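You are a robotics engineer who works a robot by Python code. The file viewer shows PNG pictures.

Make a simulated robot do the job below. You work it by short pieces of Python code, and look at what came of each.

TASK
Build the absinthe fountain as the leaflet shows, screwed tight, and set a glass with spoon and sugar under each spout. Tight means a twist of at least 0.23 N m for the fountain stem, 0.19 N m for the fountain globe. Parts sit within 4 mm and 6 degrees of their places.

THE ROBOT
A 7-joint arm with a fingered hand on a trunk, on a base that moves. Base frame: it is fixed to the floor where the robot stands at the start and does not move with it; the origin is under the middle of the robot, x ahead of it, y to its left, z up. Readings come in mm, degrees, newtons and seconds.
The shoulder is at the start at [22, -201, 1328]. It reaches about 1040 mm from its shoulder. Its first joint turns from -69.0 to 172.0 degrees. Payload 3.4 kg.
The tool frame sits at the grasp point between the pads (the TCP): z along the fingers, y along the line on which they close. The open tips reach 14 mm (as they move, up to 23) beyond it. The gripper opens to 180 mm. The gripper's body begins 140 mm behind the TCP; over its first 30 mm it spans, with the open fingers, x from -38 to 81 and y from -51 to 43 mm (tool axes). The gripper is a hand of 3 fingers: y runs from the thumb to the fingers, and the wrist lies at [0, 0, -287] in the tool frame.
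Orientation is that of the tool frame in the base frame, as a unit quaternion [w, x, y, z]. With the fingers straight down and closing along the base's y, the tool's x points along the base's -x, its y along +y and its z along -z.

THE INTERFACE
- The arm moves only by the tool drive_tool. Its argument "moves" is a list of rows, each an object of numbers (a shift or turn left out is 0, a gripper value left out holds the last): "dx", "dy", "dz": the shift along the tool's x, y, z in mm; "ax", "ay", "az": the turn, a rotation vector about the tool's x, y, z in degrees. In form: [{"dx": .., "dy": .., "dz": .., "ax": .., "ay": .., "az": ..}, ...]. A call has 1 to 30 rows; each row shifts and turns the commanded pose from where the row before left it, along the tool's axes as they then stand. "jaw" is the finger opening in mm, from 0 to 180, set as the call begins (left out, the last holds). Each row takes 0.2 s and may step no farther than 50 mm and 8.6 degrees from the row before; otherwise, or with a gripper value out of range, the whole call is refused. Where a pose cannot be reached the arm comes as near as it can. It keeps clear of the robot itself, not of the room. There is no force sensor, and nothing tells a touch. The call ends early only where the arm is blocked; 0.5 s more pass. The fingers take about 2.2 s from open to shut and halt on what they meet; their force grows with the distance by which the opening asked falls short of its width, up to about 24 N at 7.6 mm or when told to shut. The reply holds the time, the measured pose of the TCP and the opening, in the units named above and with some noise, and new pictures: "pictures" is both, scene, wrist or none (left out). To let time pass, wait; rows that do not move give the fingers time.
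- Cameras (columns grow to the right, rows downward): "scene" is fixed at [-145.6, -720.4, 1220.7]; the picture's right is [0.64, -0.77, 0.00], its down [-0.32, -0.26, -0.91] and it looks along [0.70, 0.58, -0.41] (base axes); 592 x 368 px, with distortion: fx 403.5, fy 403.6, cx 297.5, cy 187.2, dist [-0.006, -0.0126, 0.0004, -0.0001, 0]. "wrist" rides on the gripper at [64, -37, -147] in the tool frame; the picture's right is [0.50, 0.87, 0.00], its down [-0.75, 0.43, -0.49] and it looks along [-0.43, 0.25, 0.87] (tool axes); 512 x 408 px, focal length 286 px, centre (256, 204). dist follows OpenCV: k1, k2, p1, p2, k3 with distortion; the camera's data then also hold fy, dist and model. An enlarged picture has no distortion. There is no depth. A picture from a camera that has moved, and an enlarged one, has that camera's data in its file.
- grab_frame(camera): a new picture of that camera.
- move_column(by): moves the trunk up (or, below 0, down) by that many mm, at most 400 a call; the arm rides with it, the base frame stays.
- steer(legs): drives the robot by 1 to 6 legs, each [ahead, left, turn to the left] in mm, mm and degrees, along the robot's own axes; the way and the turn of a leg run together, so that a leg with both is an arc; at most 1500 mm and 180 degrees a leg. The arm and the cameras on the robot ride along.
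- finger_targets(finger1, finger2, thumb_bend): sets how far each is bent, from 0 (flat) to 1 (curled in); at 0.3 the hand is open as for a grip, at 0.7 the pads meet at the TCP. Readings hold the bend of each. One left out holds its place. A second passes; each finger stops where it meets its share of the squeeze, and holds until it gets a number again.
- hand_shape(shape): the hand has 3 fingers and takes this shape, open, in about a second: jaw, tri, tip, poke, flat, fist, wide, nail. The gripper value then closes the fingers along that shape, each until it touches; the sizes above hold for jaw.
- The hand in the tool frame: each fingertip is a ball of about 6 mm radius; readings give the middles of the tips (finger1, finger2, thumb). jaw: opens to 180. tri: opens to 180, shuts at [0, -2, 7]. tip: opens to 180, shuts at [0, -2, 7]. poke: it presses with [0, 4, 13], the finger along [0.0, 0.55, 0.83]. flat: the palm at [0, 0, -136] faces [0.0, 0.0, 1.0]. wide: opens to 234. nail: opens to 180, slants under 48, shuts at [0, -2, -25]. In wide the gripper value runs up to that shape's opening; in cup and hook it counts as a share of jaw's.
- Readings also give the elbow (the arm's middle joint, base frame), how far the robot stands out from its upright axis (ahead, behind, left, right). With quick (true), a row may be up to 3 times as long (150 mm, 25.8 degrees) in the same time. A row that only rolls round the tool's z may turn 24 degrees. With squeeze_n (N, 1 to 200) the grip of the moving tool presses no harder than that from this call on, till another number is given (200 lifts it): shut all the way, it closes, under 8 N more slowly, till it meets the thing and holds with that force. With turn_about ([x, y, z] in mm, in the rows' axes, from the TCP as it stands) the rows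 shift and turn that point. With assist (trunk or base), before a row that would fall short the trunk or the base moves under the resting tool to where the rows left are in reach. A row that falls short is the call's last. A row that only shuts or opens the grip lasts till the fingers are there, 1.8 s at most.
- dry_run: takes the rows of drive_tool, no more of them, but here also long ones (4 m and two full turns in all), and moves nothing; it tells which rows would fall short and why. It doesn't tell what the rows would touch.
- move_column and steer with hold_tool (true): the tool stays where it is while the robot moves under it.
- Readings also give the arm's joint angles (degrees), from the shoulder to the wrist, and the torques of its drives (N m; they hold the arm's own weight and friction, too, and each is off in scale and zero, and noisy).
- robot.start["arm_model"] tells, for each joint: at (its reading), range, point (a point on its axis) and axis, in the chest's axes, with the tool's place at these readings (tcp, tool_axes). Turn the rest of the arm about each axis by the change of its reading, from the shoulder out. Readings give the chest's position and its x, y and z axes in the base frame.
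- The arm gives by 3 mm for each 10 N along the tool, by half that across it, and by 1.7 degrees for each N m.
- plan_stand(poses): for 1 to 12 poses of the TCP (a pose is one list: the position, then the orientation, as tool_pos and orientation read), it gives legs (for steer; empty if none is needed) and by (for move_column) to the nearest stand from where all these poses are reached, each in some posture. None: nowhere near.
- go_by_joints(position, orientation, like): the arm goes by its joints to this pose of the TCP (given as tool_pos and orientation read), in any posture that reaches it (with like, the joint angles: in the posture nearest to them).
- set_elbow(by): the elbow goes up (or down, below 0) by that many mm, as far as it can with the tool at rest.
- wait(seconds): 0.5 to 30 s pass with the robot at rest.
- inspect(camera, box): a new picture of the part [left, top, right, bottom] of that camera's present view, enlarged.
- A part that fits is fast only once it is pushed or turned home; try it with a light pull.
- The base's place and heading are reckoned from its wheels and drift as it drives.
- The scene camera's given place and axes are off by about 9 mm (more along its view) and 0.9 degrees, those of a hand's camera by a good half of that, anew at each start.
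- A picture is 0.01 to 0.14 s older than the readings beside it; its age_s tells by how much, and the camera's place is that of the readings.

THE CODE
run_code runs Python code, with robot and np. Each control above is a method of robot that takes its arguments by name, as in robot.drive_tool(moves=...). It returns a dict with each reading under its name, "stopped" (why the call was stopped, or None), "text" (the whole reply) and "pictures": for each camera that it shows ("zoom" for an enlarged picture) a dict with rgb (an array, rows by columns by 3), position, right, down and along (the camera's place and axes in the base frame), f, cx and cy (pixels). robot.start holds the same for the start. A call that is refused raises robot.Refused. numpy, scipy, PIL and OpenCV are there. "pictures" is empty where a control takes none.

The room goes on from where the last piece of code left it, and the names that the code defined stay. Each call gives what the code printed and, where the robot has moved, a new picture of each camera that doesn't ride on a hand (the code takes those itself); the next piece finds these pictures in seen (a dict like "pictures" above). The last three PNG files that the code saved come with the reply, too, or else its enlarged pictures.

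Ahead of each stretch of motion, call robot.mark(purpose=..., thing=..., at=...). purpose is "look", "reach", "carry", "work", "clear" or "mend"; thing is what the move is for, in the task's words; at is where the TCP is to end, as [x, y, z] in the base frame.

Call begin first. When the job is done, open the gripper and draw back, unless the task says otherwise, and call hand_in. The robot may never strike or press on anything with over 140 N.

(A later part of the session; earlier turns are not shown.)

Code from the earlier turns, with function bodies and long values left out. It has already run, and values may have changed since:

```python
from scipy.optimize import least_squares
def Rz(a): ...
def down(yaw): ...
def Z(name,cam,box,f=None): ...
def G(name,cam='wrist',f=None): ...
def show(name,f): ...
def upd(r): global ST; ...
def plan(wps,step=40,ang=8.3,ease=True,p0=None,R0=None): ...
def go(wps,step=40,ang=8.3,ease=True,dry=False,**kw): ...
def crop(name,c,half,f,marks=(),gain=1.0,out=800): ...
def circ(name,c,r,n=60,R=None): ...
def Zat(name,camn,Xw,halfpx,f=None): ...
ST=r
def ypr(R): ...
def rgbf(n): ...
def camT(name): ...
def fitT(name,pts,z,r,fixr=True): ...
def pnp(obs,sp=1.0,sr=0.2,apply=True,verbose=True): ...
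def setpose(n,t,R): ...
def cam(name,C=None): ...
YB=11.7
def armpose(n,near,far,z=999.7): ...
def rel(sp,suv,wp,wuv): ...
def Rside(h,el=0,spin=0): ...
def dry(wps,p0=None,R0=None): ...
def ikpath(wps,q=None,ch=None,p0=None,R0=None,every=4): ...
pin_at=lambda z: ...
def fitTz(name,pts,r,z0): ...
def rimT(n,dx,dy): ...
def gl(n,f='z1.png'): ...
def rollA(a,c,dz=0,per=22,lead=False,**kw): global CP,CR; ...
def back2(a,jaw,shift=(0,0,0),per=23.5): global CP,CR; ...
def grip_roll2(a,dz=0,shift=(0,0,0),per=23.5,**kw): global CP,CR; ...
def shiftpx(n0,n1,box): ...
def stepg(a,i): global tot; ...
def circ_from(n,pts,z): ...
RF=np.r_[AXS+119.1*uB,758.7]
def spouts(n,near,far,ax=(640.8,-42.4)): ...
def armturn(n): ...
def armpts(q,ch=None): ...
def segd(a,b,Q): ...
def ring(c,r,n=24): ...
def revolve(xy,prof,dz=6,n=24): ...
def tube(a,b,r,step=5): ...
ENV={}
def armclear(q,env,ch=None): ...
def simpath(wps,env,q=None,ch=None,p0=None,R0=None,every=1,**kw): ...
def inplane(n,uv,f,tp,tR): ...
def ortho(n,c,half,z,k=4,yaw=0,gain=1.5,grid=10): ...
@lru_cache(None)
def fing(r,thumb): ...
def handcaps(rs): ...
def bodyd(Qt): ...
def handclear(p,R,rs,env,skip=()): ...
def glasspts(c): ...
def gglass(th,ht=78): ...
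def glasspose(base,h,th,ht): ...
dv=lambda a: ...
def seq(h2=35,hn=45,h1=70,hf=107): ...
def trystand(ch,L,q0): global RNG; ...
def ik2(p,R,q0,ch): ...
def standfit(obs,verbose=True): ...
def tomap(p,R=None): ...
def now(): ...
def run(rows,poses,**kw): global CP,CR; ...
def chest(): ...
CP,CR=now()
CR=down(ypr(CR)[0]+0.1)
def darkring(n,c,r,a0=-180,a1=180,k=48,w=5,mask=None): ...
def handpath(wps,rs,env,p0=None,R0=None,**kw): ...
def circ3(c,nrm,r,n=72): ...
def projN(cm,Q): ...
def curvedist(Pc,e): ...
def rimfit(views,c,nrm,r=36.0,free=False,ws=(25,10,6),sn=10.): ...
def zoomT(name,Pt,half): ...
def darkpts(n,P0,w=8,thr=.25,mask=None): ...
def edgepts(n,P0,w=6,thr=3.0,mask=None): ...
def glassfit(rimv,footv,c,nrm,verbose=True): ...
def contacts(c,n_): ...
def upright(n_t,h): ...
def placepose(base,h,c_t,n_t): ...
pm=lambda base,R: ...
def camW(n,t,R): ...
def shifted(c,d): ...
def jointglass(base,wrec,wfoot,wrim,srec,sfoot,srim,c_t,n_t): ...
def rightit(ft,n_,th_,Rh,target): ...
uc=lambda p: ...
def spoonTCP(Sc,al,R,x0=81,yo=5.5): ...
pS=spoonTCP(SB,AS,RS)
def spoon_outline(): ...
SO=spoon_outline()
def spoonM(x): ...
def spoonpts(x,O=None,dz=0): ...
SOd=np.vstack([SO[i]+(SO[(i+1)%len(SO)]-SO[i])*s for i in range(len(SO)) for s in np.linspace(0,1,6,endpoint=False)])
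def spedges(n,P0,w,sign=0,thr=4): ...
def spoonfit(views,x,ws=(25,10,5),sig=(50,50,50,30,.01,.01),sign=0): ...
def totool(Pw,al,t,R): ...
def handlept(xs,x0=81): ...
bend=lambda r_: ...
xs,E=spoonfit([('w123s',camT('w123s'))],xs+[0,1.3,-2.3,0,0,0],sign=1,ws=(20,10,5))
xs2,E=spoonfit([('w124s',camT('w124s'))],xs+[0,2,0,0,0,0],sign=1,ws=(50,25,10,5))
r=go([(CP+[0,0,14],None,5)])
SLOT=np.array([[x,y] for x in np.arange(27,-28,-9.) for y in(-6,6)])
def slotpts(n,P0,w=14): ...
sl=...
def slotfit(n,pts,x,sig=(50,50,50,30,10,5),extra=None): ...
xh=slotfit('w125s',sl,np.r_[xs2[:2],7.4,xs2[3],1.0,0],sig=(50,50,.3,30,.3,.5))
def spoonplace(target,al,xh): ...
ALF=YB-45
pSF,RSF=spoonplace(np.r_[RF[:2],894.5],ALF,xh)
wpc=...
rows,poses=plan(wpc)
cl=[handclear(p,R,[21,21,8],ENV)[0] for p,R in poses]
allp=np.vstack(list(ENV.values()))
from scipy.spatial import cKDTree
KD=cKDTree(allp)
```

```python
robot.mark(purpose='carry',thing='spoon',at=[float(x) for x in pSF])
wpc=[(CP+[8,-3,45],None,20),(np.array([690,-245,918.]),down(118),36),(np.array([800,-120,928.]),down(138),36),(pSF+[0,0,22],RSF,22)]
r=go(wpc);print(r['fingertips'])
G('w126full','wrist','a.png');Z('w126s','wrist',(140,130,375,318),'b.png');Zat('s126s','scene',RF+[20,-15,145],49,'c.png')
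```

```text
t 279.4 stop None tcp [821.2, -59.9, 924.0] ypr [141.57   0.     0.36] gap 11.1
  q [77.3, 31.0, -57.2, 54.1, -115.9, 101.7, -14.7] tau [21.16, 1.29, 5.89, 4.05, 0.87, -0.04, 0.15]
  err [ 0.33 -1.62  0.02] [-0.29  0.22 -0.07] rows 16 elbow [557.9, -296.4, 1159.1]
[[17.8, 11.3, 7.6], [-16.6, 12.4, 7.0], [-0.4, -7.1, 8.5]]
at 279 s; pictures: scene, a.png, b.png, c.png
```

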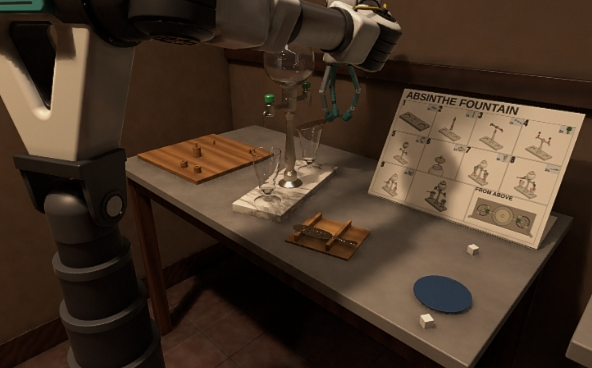

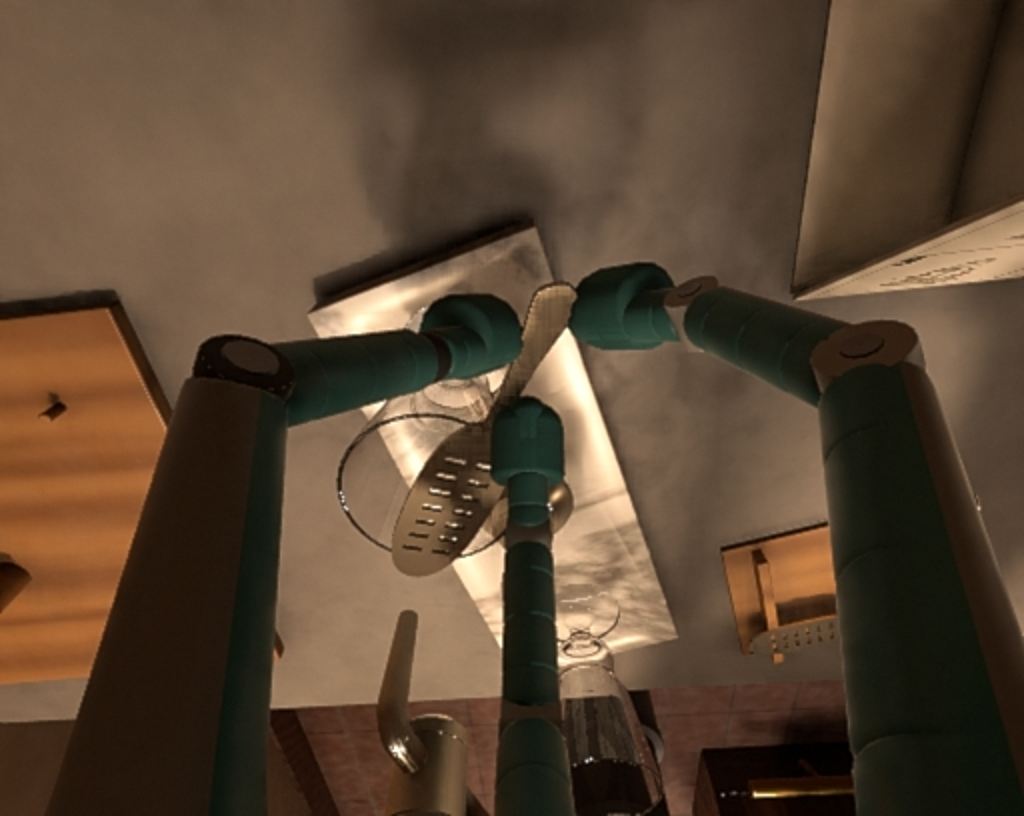

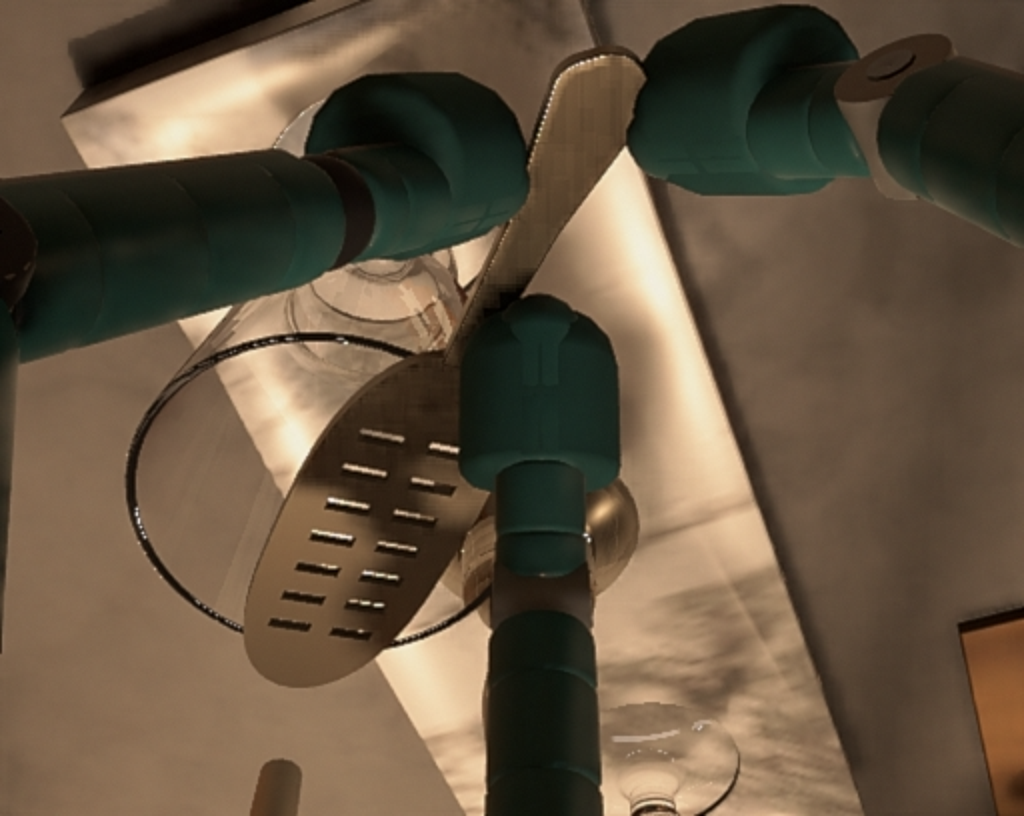

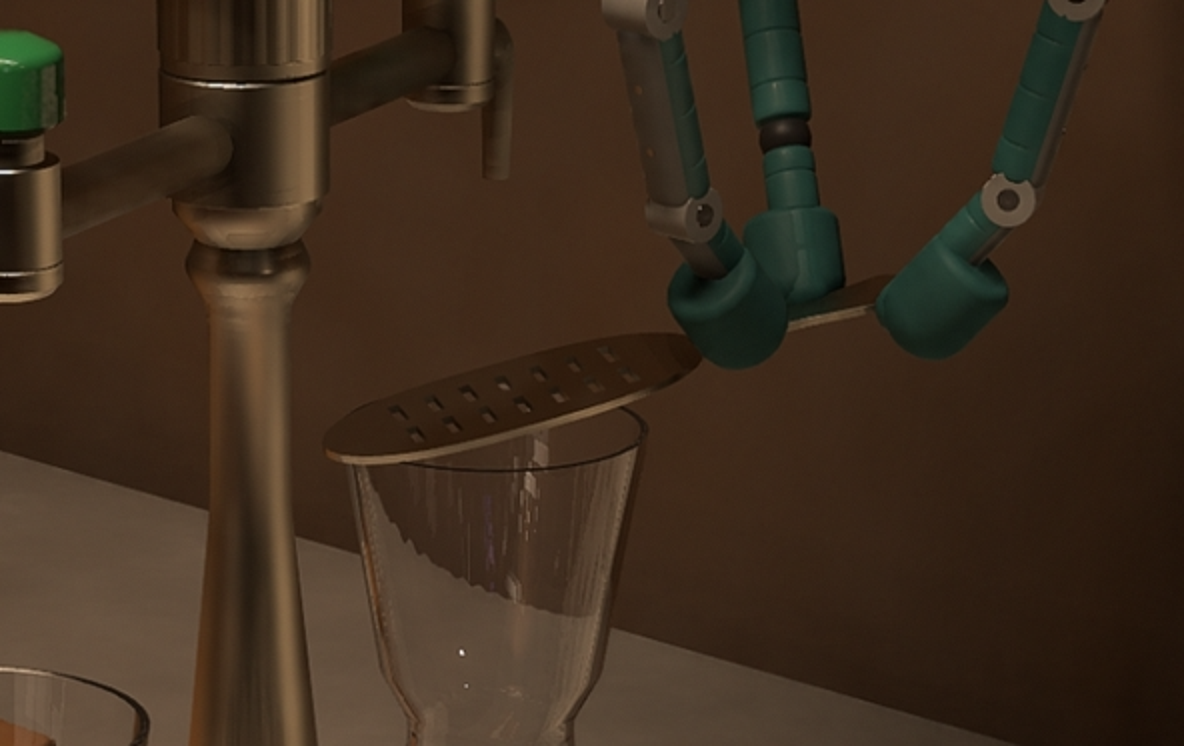

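```python
sl=np.array([(381,437),(np.nan,np.nan),(364,470),(433,487),(348,506),(415,517),(332,538),(396,548),(317,569),(380,576),(303,597),(365,605),(289,625),(350,633)])
ss=np.array([(607,355),(630,374),(574,364),(595,385),(540,374),(559,395),(503,384),(523,405),(467,393),(488,415),(433,403),(452,425),(398,413),(417,434)])
def jointspoon(base,wn,wsl,wrim,sn,ssl,srim,x0,wout=None,sout=None,sig=(50,50,50,30,30,10)):
    t,R=now();rc=np.r_[base[:2],891.7];x0=np.array(x0,float)
    def f(y):
        cw=camW(wn,t+y[6:9],R);cs=shifted(cam(sn),y[9:12]);r=[]
        for cm,sl_,rim,out,sg in((cw,wsl,wrim,wout,1.0),(cs,ssl,srim,sout,1.0)):
            if sl_ is not None: d=(projN(cm,spoonpts(y,SLOT))-sl_).ravel();r.append(d[np.isfinite(d)]/sg/1.5)
            if rim is not None: r.append(curvedist(projN(cm,circ3(rc,[0,0,1],36,360)),rim)/sg/np.sqrt(max(1,len(rim)/10)))
            if out is not None: r.append(curvedist(projN(cm,spoonpts(y,SOd)),out)/sg/1.5)
        return np.r_[np.concatenate(r),(y[:6]-x0)/np.array(sig),y[6:9]/2,y[9:12]/1.0]
    s=least_squares(f,np.r_[x0,np.zeros(6)],loss='soft_l1',max_nfev=80);y=s.x
    print('  spoon-glass',(y[:3]-np.r_[base[:2],894.5]).round(2),'ypr',y[3:6].round(2),'hand',y[6:9].round(1),'scene',y[9:].round(1),'med',np.median(np.abs(s.fun)).round(2))
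    return y[:6],t+y[6:9],R
# in the map the spoon's +y side is to the left of the handle's direction; order the slots to match
wrim=np.array([(131,480),(150,420),(215,360),(310,337),(385,346),(140,535),(185,595),(235,627),(400,642),(450,622),(485,597)])
srim=np.array([(420,465),(500,471),(580,463),(630,448),(645,430),(632,412)])
x0=np.r_[RF[:2],900,ALF,-12,0]
for nm,a,b in(('w swap',[1,0],[1,0]),):
    wsl=sl.reshape(7,2,2)[:,a].reshape(14,2);ssl=ss.reshape(7,2,2)[:,b].reshape(14,2)
    xw,th_,Rh=jointspoon(RF,'w126s',wsl,wrim,'s126s',ssl,srim,x0)
crop('s126s',(600,370),300,'a.png',gain=2.2,marks=[projN(cam('s126s'),spoonpts(xw)),projN(cam('s126s'),spoonpts(xw,SLOT)),circ('s126s',np.r_[RF[:2],891.7],36)],out=1100)
Zat('s126f','scene',RF+[0,0,10],49);print(shiftpx('s116f','s126f',(540,280,640,420)));crop('s126f',(590,380),180,'b.png',gain=1.5,out=700)
for xx in(-36,0,36,81): print(xx,(xw[:3]+spoonM(xw)@[xx,0,-2.3]).round(1))
```

```text
spoon-glass [-1.74 -7.15  6.98] ypr [-31.63  -9.77  10.2 ] hand [-1.8 -2.7  0.9] scene [ 0.1 -0.   0.3] med 0.26
(array([-0.09,  0.01], dtype=float32), 0.997)
-36 [726.5  -6.1 893.1]
0 [756.7 -24.8 899.2]
36 [786.9 -43.4 905.4]
81 [824.7 -66.6 913. ]
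at 279 s; pictures: a.png, b.png
```

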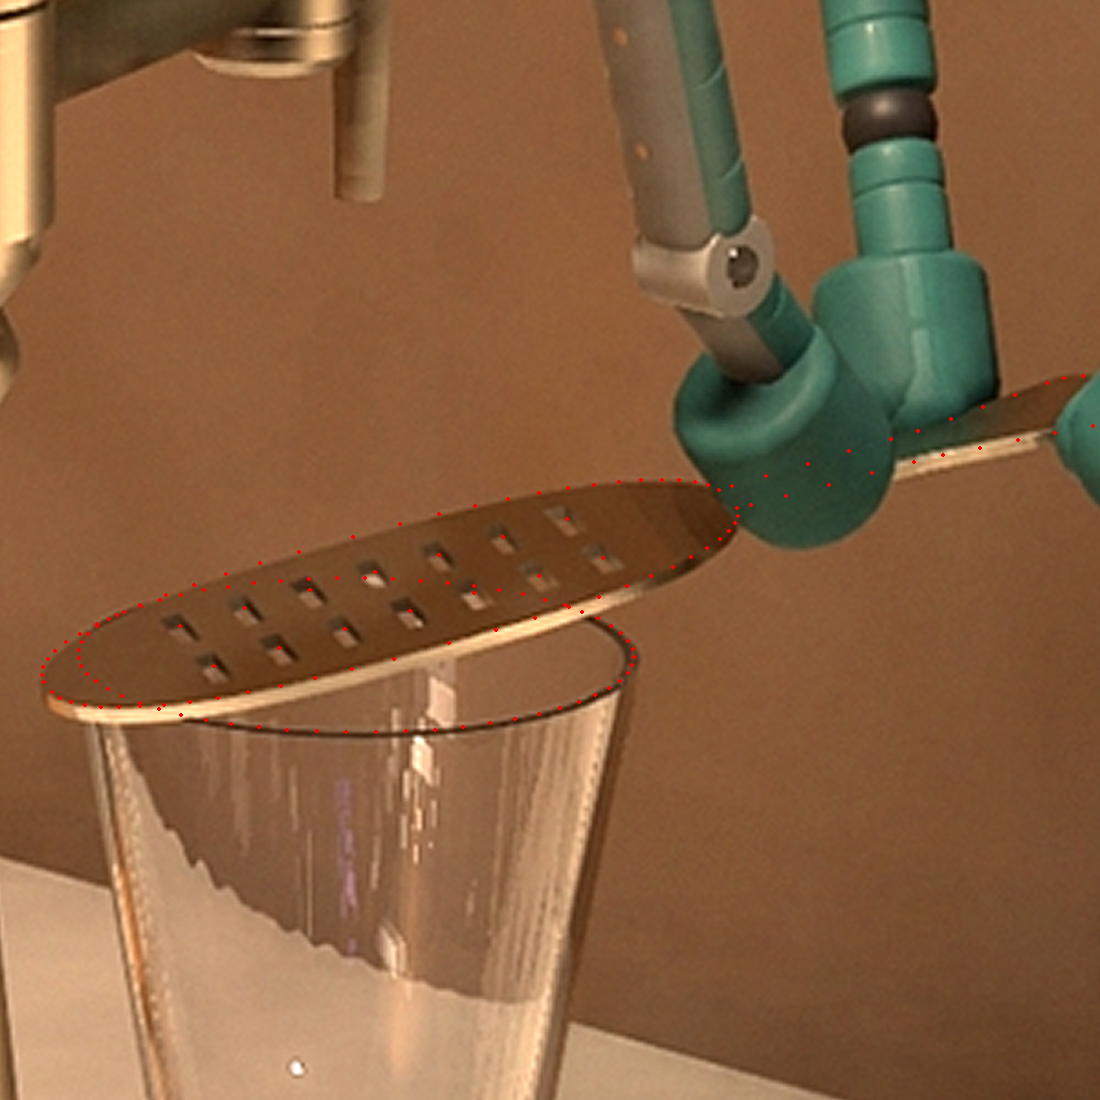

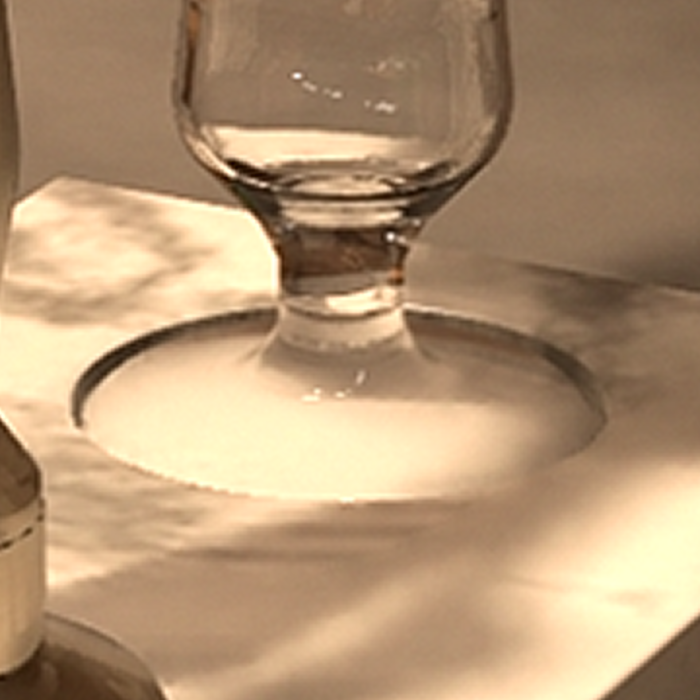

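```python
pin=xw[:3]+spoonM(xw)@[80,0,-1.15];tgt=np.r_[(RF+80*dv(ALF))[:2],893.4+1.0];d=tgt-pin;print(d)
r=go([(CP+d*[0.5,0.3,0.6],Rz((ALF-xw[3])*.3)@CR,5),(CP+d,Rz(ALF-xw[3])@CR,5)]);print(r['fingertips'])
G('w127full','wrist');Z('w127s','wrist',(140,130,375,318),'b.png');Zat('s127s','scene',RF+[20,-15,145],49);crop('s127s',(600,400),300,'a.png',gain=2.2,out=1200)
Zat('s127f','scene',RF+[0,0,10],49);print(shiftpx('s116f','s127f',(540,280,640,420)),shiftpx('s126s','s127s',(380,500,640,740)))
```

```text
[  1.21   4.51 -19.54]
t 281.1 stop None tcp [821.7, -56.6, 901.9] ypr [140.01  -0.22   0.08] gap 4.9
  q [75.8, 30.5, -57.4, 53.2, -116.2, 99.5, -13.3] tau [21.78, 0.98, 5.54, 3.71, 0.75, 0.0, 0.02]
  err [-0.36 -2.83 -2.54] [0.08 0.21 0.05] rows 6 elbow [555.2, -293.9, 1147.6]
[[16.5, 7.7, 7.0], [-17.7, 8.6, 6.4], [-0.3, -2.7, 6.1]]
(array([-0.07, -0.01], dtype=float32), 0.997) (array([0.01, 0.03], dtype=float32), 0.999)
at 281 s; pictures: scene, b.png, a.png
```

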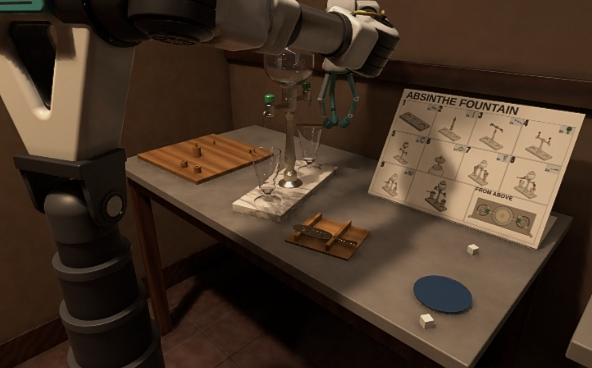

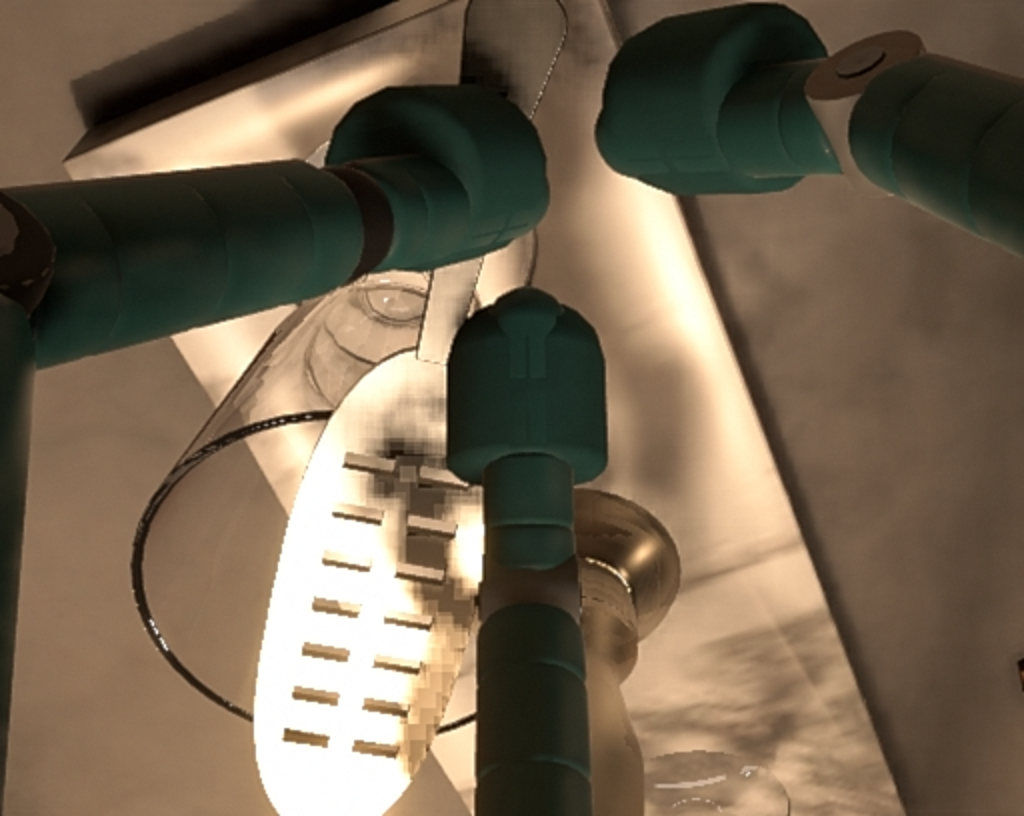

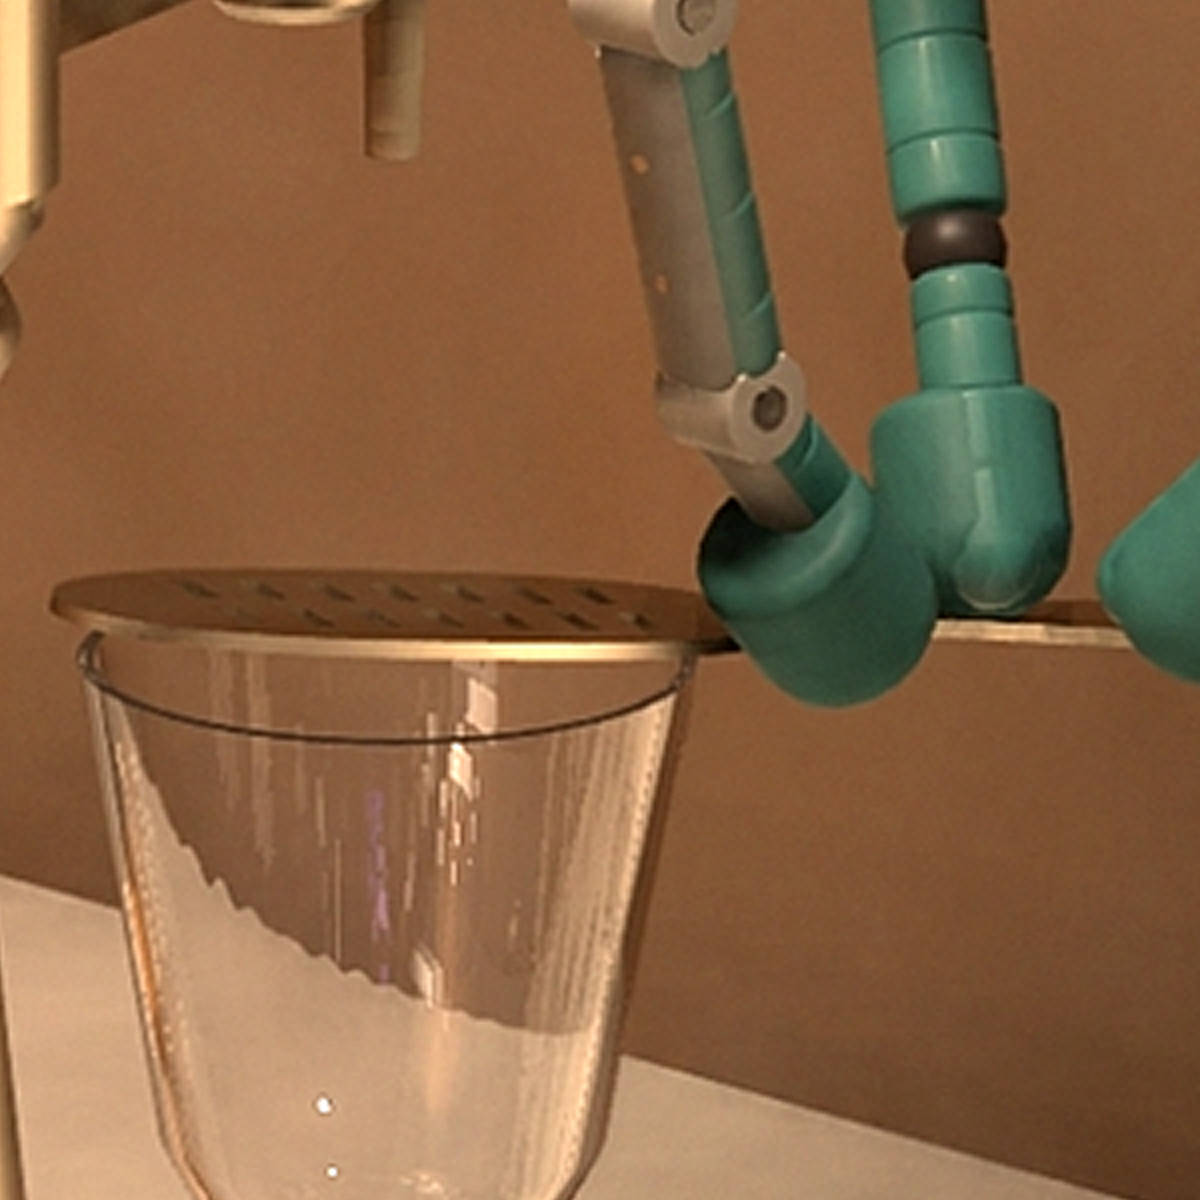

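```python
import inspect as _i
print(CP, ypr(CR))
print(SO)
print(SLOT)
```

```text
[825.74 -55.22 904.44] [139.76   0.     0.  ]
[[ 47.17   2.99]
 [ 46.44   4.82]
 [ 45.3    6.48]
 [ 43.76   8.  ]
 [ 41.83   9.4 ]
 [ 39.52  10.68]
 [ 36.82  11.84]
 [ 33.77  12.87]
 [ 30.36  13.78]
 [ 26.6   14.56]
 [ 22.49  15.2 ]
 [ 18.02  15.71]
 [ 13.15  16.08]
 [  7.74  16.31]
 [  1.16  16.4 ]
 [ -6.41  16.34]
 [-11.98  16.15]
 [-16.95  15.81]
 [-21.51  15.33]
 [-25.7   14.72]
 [-29.54  13.97]
 [-33.03  13.09]
 [-36.16  12.08]
 [-38.94  10.95]
 [-41.34   9.7 ]
 [-43.36   8.33]
 [-44.99   6.83]
 [-46.21   5.21]
 [-47.04   3.42]
 [-47.45   1.37]
 [-47.45  -1.37]
 [-47.04  -3.42]
 [-46.21  -5.21]
 [-44.99  -6.83]
 [-43.36  -8.33]
 [-41.34  -9.7 ]
 [-38.94 -10.95]
 [-36.16 -12.08]
 [-33.03 -13.09]
 [-29.54 -13.97]
 [-25.7  -14.72]
 [-21.51 -15.33]
 [-16.95 -15.81]
 [-11.98 -16.15]
 [ -6.41 -16.34]
 [  1.16 -16.4 ]
 [  7.74 -16.31]
 [ 13.15 -16.08]
 [ 18.02 -15.71]
 [ 22.49 -15.2 ]
 [ 26.6  -14.56]
 [ 30.36 -13.78]
 [ 33.77 -12.87]
 [ 36.82 -11.84]
 [ 39.52 -10.68]
 [ 41.83  -9.4 ]
 [ 43.76  -8.  ]
 [ 45.3   -6.48]
 [ 46.44  -4.82]
 [ 47.17  -2.99]
 [ 49.    -3.05]
 [ 54.    -3.18]
 [ 60.    -3.34]
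 [ 66.    -3.49]
 [ 72.    -3.65]
 [ 76.    -3.75]
 [ 81.    -4.56]
 [ 86.    -5.36]
 [ 91.    -6.17]
 [ 96.    -6.98]
 [ 98.5   -7.13]
 [101.    -6.3 ]
 [103.5   -4.  ]
 [105.    -1.5 ]
 [105.     1.5 ]
 [103.5    4.  ]
 [101.     6.3 ]
 [ 98.5    7.13]
 [ 96.     6.98]
 [ 91.     6.17]
 [ 86.     5.36]
 [ 81.     4.56]
 [ 76.     3.75]
 [ 72.     3.65]
 [ 66.     3.49]
 [ 60.     3.34]
 [ 54.     3.18]
 [ 49.     3.05]]
[[ 27.  -6.]
 [ 27.   6.]
 [ 18.  -6.]
 [ 18.   6.]
 [  9.  -6.]
 [  9.   6.]
 [  0.  -6.]
 [  0.   6.]
 [ -9.  -6.]
 [ -9.   6.]
 [-18.  -6.]
 [-18.   6.]
 [-27.  -6.]
 [-27.   6.]]
at 281 s; pictures: none, as the robot has not moved
```

```python
G('w128')
Z('w128z','wrist',(112,130,400,360))
Zat('s128z','scene',(775,-25,895),45)
```

```text
at 281 s; pictures: 673_zoom.png, 674_zoom.png
```

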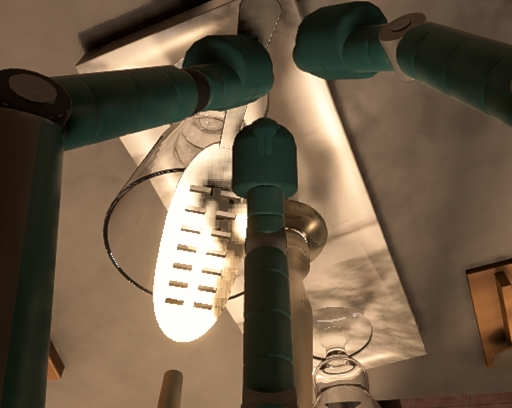

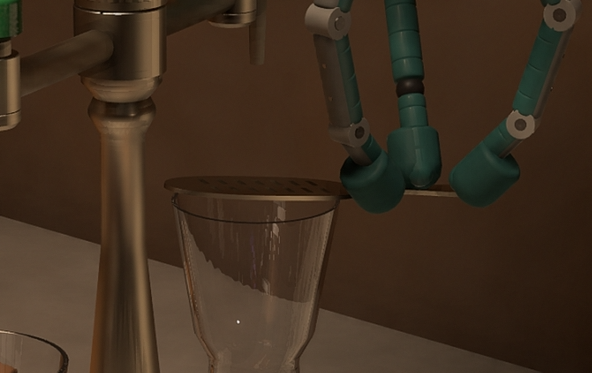

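```python
show('w128z','a.png')
Zat('s128z','scene',(775,-25,895),32)
show('s128z','b.png')
```

```text
at 281 s; pictures: a.png, b.png
```

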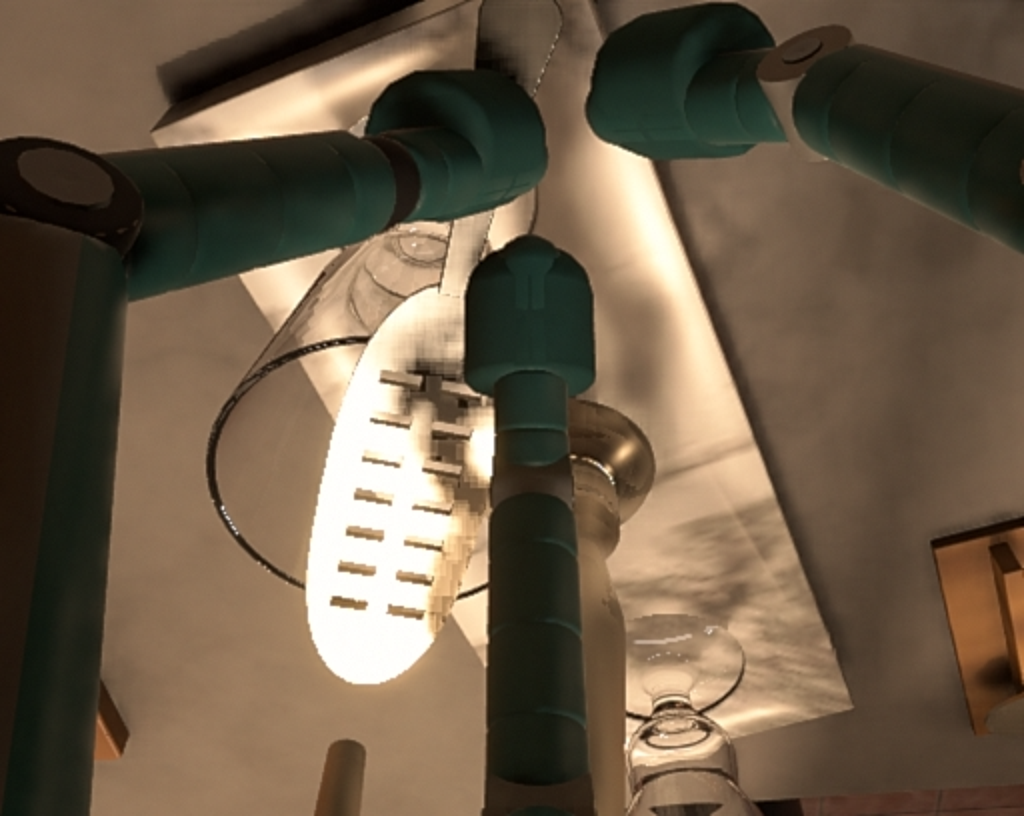

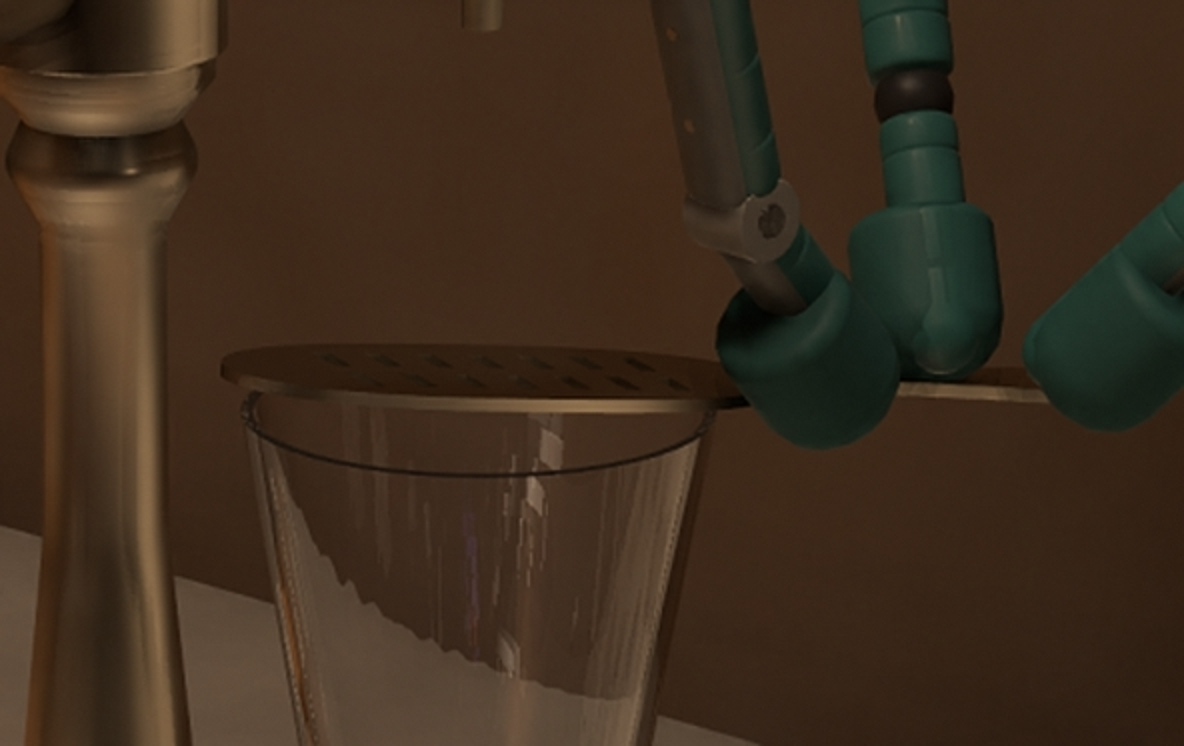

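```python
wl=np.array([(401,379),(391,421),(382,459),(373,496),(364,533),(357,569),(349,603)],float)
wr=np.array([(np.nan,np.nan),(452,431),(442,469),(432,506),(423,543),(415,577),(406,612)],float)
wrim=np.array([(365,340),(330,343),(290,356),(255,378),(228,410),(212,450),(213,490),(228,525),(255,557),(285,578),(303,586),(460,598),(485,589)],float)
sf=np.array([(636,363),(591,362),(534,362),(484,361),(434,360),(383,359),(337,359)],float)
sn=np.array([(676,384),(624,384),(572,384),(521,383),(470,383),(421,382),(np.nan,np.nan)],float)
srim=np.array([(245,415),(270,438),(320,457),(400,470),(500,474),(580,469),(650,455),(700,433),(715,415)],float)
def il(a,b): return np.stack([a,b],1).reshape(-1,2)
x0=[RF[0],RF[1],895,-20,0,0]
for sw in (0,1):
  for ss in (0,1):
    print(sw,ss)
    xs,t,R=jointspoon(RF,'w128z',il(wl,wr) if sw==0 else il(wr,wl),wrim,'s128z',il(sf,sn) if ss==0 else il(sn,sf),srim,x0)
```

```text
0 0
  spoon-glass [4.64 5.19 1.14] ypr [-24.44   7.75 -31.26] hand [-1.3 -1.8  0.6] scene [0.  0.4 0. ] med 0.96
0 1
  spoon-glass [ 2.13 -2.73  3.08] ypr [-22.3    8.23   3.97] hand [-1.2 -1.9  0.7] scene [ 0.4  0.7 -0.1] med 0.88
1 0
  spoon-glass [-0.82 -2.76  3.7 ] ypr [-24.9    7.68 -28.79] hand [-2.2 -1.1 -0.4] scene [ 0.4  0.3 -0.1] med 1.02
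1 1
  spoon-glass [ 0.65 -4.05  3.65] ypr [-24.43   7.8    2.26] hand [-1.8 -1.5  0. ] scene [ 0.2  0.5 -0. ] med 0.34
at 281 s; pictures: none, as the robot has not moved
```

```python
xs,t,R=jointspoon(RF,'w128z',il(wr,wl),wrim,'s128z',il(sn,sf),srim,x0)
print(t,now()[0])
M=spoonM(xs)
for x in (47,60,70,81,90,98,104):
    P=xs[:3]+M@np.array([x,0,0]); print(x,P.round(1),((P-t)@R).round(1))
for k,v in ST['fingertips'].items() if isinstance(ST['fingertips'],dict) else enumerate(ST['fingertips']):
    W=t+R@np.array(v); print(k,v,'in spoon',((W-xs[:3])@M).round(1))
print(ST['text'])
crop('w128z',(512,408),408,'a.png',marks=[projN(camW('w128z',t,R),spoonpts(xs)),projN(camW('w128z',t,R),spoonpts(xs,SLOT))],out=900)
crop('s128z',(650,373),500,'b.png',marks=[projN(cam('s128z'),spoonpts(xs)),projN(cam('s128z'),spoonpts(xs,SLOT))],out=1000,gain=1.6)
```

```text
spoon-glass [ 0.65 -4.05  3.65] ypr [-24.43   7.8    2.26] hand [-1.8 -1.5  0. ] scene [ 0.2  0.5 -0. ] med 0.34
[823.59 -59.52 901.94] [825.38 -58.05 901.9 ]
47 [801.  -41.1 891.8] [-29.2   0.5  10.3]
60 [812.7 -46.4 890. ] [-16.8  -3.   12. ]
70 [821.7 -50.5 888.6] [-7.2 -5.7 13.3]
81 [831.6 -55.  887.2] [ 3.3 -8.7 14.8]
90 [839.8 -58.7 885.9] [ 11.9 -11.1  15.9]
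98 [847.  -62.  884.8] [ 19.5 -13.3  17. ]
104 [852.4 -64.4 884. ] [ 25.2 -14.9  17.8]
0 [16.5, 7.7, 7.0] in spoon [ 88.2 -19.    9.5]
1 [-17.7, 8.6, 6.4] in spoon [ 55.2 -10.7   5.4]
2 [-0.3, -2.7, 6.1] in spoon [74.8 -4.5  8.1]
clock: 281.1
tool_pos: [821.7, -56.6, 901.9]
orientation: [0.0, 0.94, -0.342, -0.002]
finger_gap: 4.9
shape: fingers
bend: [0.65, 0.64, 0.71]
fingertips: [[16.5, 7.7, 7.0], [-17.7, 8.6, 6.4], [-0.3, -2.7, 6.1]]
joint angles: [75.8, 30.5, -57.4, 53.2, -116.2, 99.5, -13.3]
joint torques: [21.78, 0.98, 5.54, 3.71, 0.75, 0.0, 0.02]
elbow: [555.2, -293.9, 1147.6]
joints allow a turn about the tool's z of: [190.0, -160.0]
trunk travel left (down, up): [-339.0, 204.0]
robot x, y, heading: [81.0, -72.5, 20.5]
stands out: [789.0, 275.0, 264.0, 458.0]
chest position: [99.0, -70.1, 1231.1]
chest axes: [[0.9365, 0.3474, -0.047], [-0.3476, 0.9376, 0.0042], [0.0455, 0.0124, 0.9989]]
at 281 s; pictures: a.png, b.png
```

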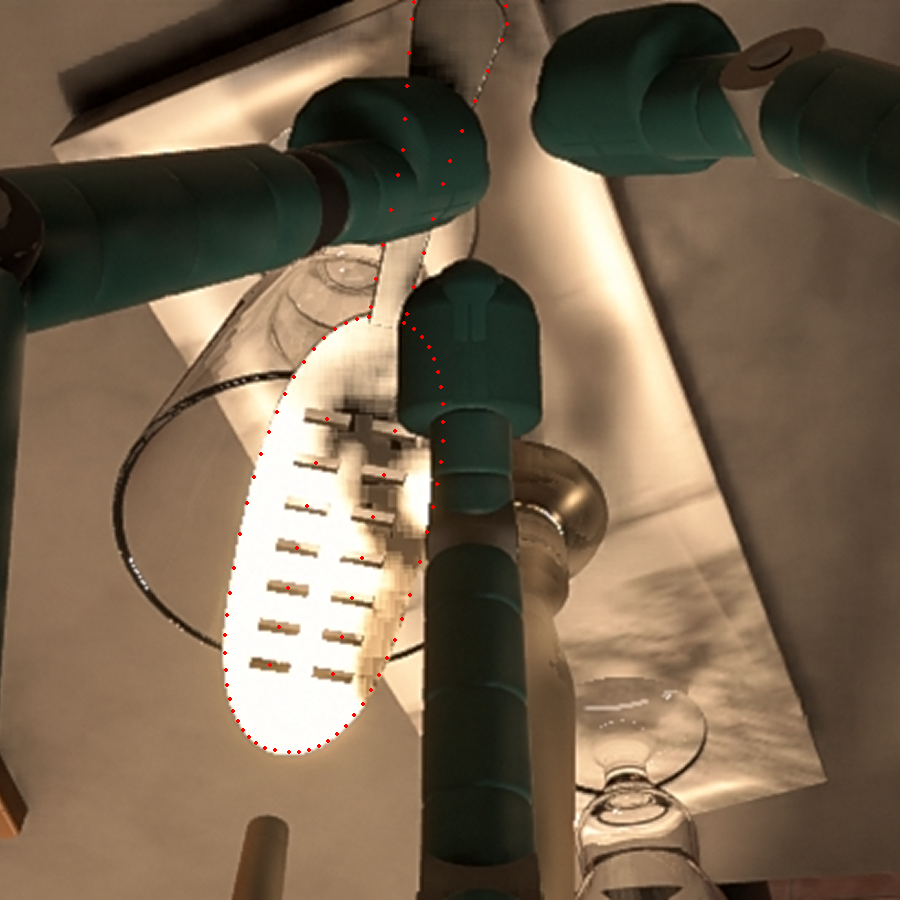

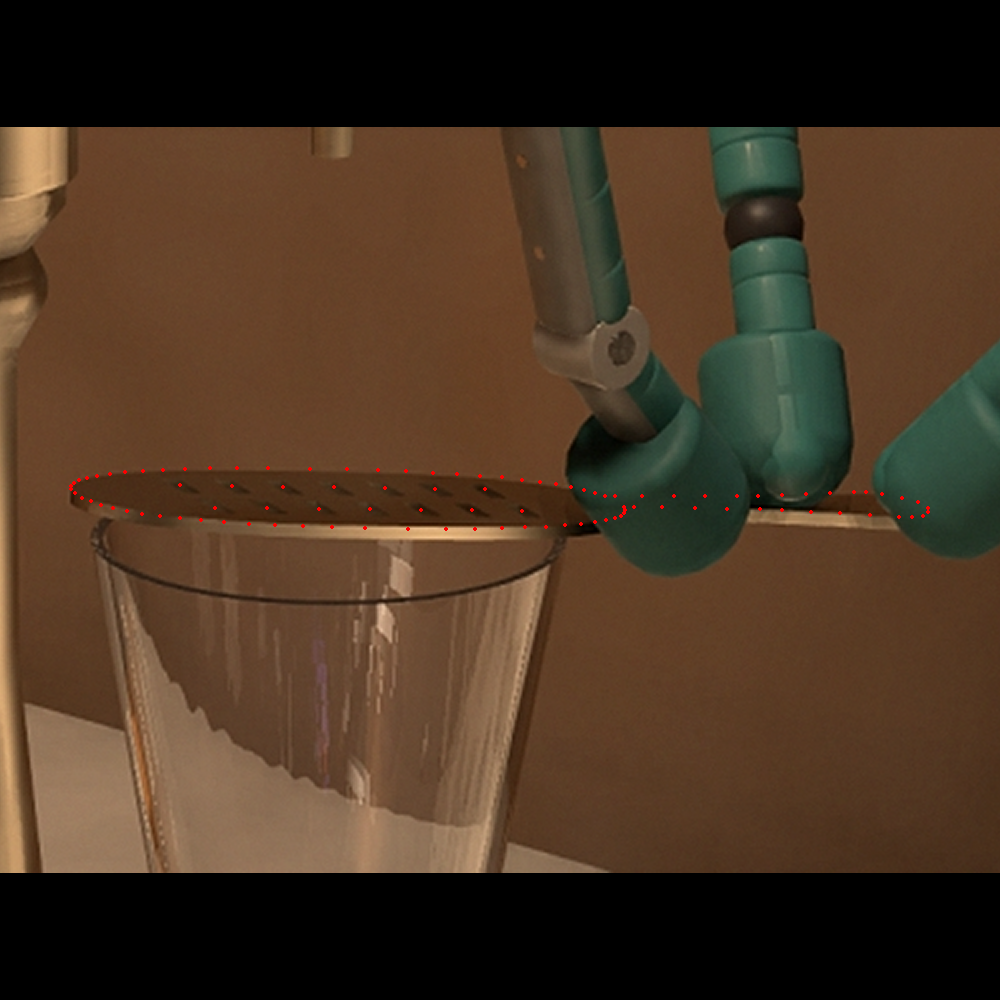

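```python
Mz=Rz(xs[3])
tgt=CP+Mz@np.array([-1.0,-5.3,1.0])
p_before=now()[0]
robot.mark(purpose='mend',thing='spoon',at=[float(v) for v in (np.array(ST['tool_pos'])+tgt-CP)])
rows,poses=plan([(tgt,CR)],step=2.0,ease=False)
print(len(rows))
r=run(rows,poses)
print(now()[0]-p_before, r['fingertips'])
G('w129full'); Z('w129z','wrist',(112,130,400,360),'a.png'); Zat('s129z','scene',(775,-25,895),32,'b.png')
```

```text
3
t 282.2 stop None tcp [819.9, -58.9, 903.6] ypr [140.01  -0.22   0.08] gap 5.2
  q [75.6, 31.1, -57.3, 54.1, -116.0, 99.7, -13.2] tau [21.22, 1.39, 5.79, 4.23, 0.94, 0.19, 0.11]
  err [ 0.93 -0.71 -1.84] [0.08 0.21 0.05] rows 3 elbow [553.6, -298.9, 1149.4]
[-1.81 -2.29  1.7 ] [[16.5, 7.7, 7.0], [-17.7, 8.6, 6.4], [-1.0, -3.4, 6.9]]
at 282 s; pictures: scene, a.png, b.png
```

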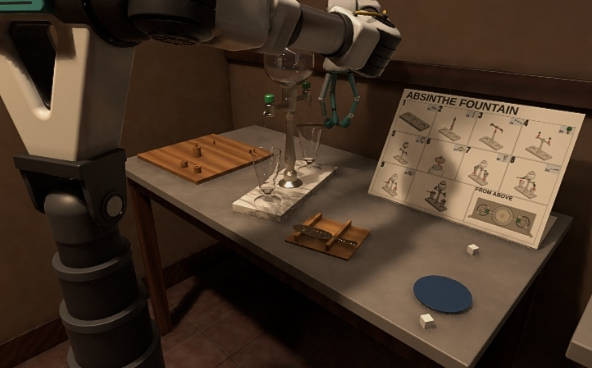

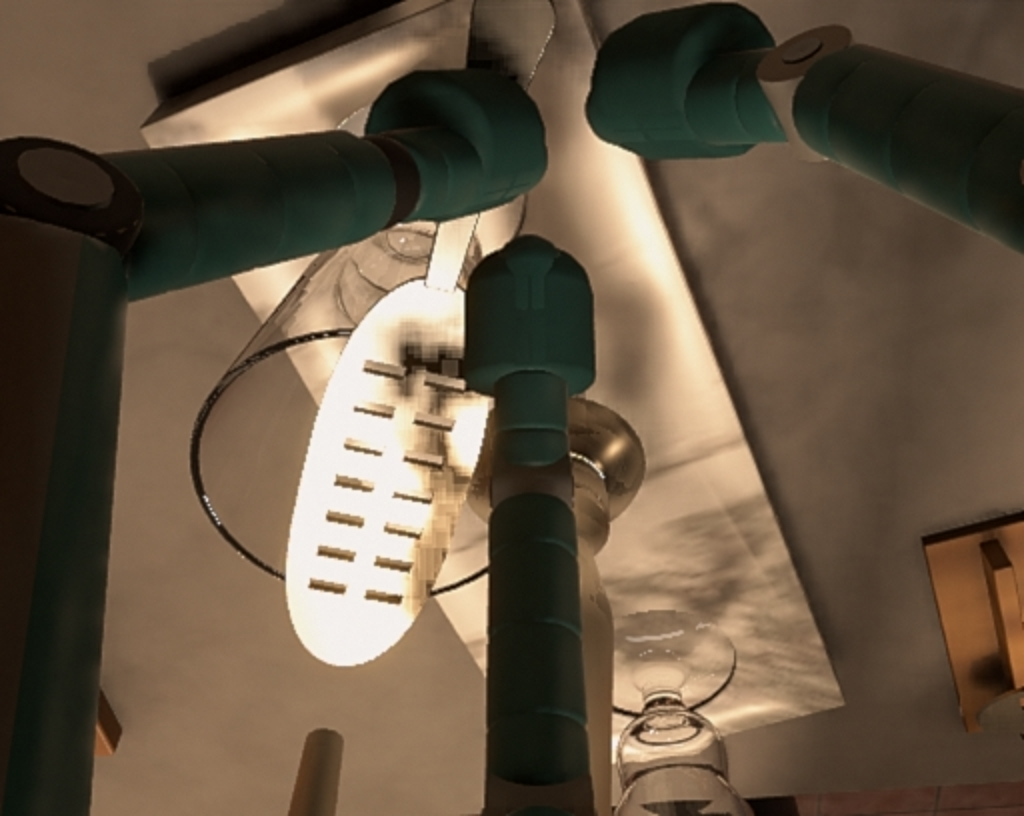

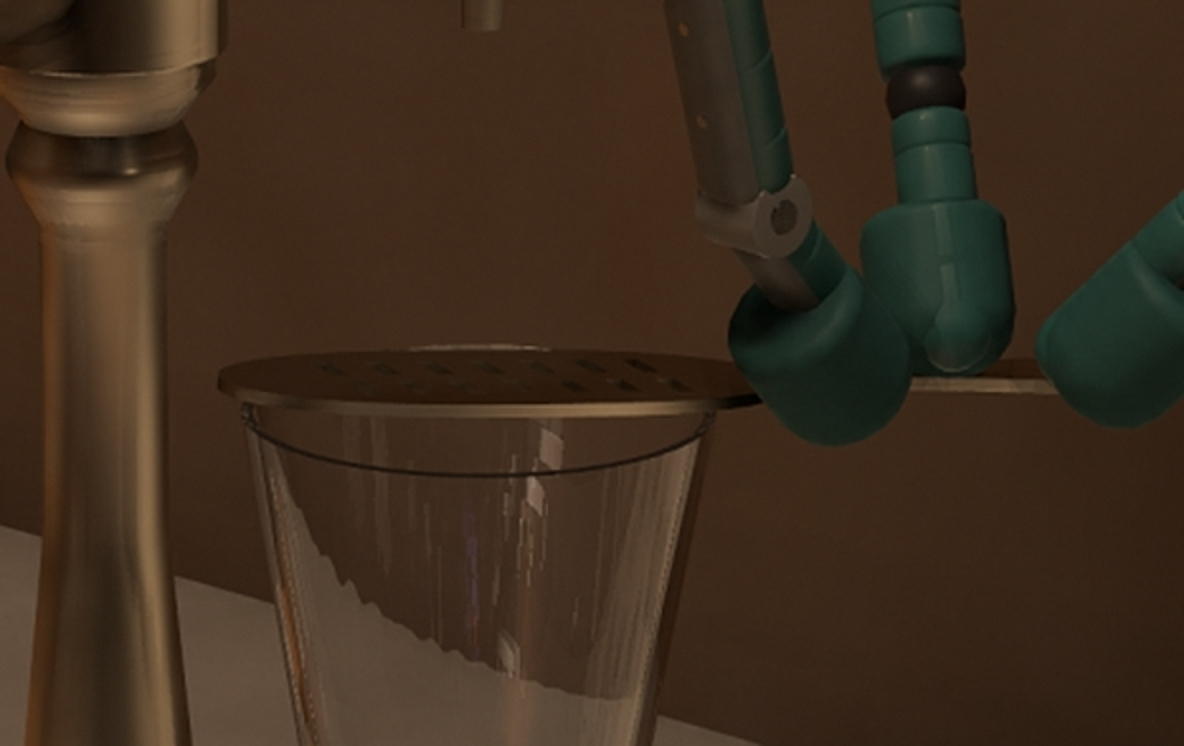

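```python
wl=np.array([(384,369),(374,410),(363,447),(354,483),(345,519),(336,553),(328,587)],float)
wr=np.array([(444,382),(434,422),(423,459),(413,495),(403,530),(393,564),(384,597)],float)
wrim=np.array([(350,331),(315,334),(275,348),(240,371),(212,403),(196,445),(198,485),(213,520),(240,551),(268,570),(283,577),(435,591),(460,583),(484,571)],float)
sf=np.array([(640,366),(589,366),(537,367),(487,367),(436,367),(383,368),(335,369)],float)
sn=np.array([(679,386),(626,387),(574,387),(521,387),(469,388),(418,388),(np.nan,np.nan)],float)
srim2=np.r_[srim,[(420,348),(470,346),(530,348)]]
xs,t,R=jointspoon(RF,'w129z',il(wr,wl),wrim,'s129z',il(sn,sf),srim2,xs)
def tipsin(xs,t,R):
    M=spoonM(xs)
    for k,v in enumerate(ST['fingertips']):
        W=t+R@np.array(v); print('  tip',k,v,'in spoon',((W-xs[:3])@M).round(1))
tipsin(xs,t,R)
cs=cam('s129z')
mk=[]
for v in ST['fingertips']:
    W=t+R@np.array(v); mk.append(projN(cs,circ3(W,cs['along'],6,40)))
crop('s129z',(900,373),300,'b.png',marks=mk+[projN(cs,spoonpts(xs))],out=900,gain=1.8)
```

```text
spoon-glass [ 0.94 -3.89  2.72] ypr [-25.93   6.47   0.7 ] hand [-0.7 -3.1  0.7] scene [ 0.1  0.5 -0. ] med 0.29
  tip 0 [16.5, 7.7, 7.0] in spoon [ 89.3 -21.   10.4]
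  tip 1 [-17.7, 8.6, 6.4] in spoon [ 56.1 -13.5   7.3]
  tip 2 [-1.0, -3.4, 6.9] in spoon [75.2 -6.   8.8]
at 282 s; pictures: b.png
```

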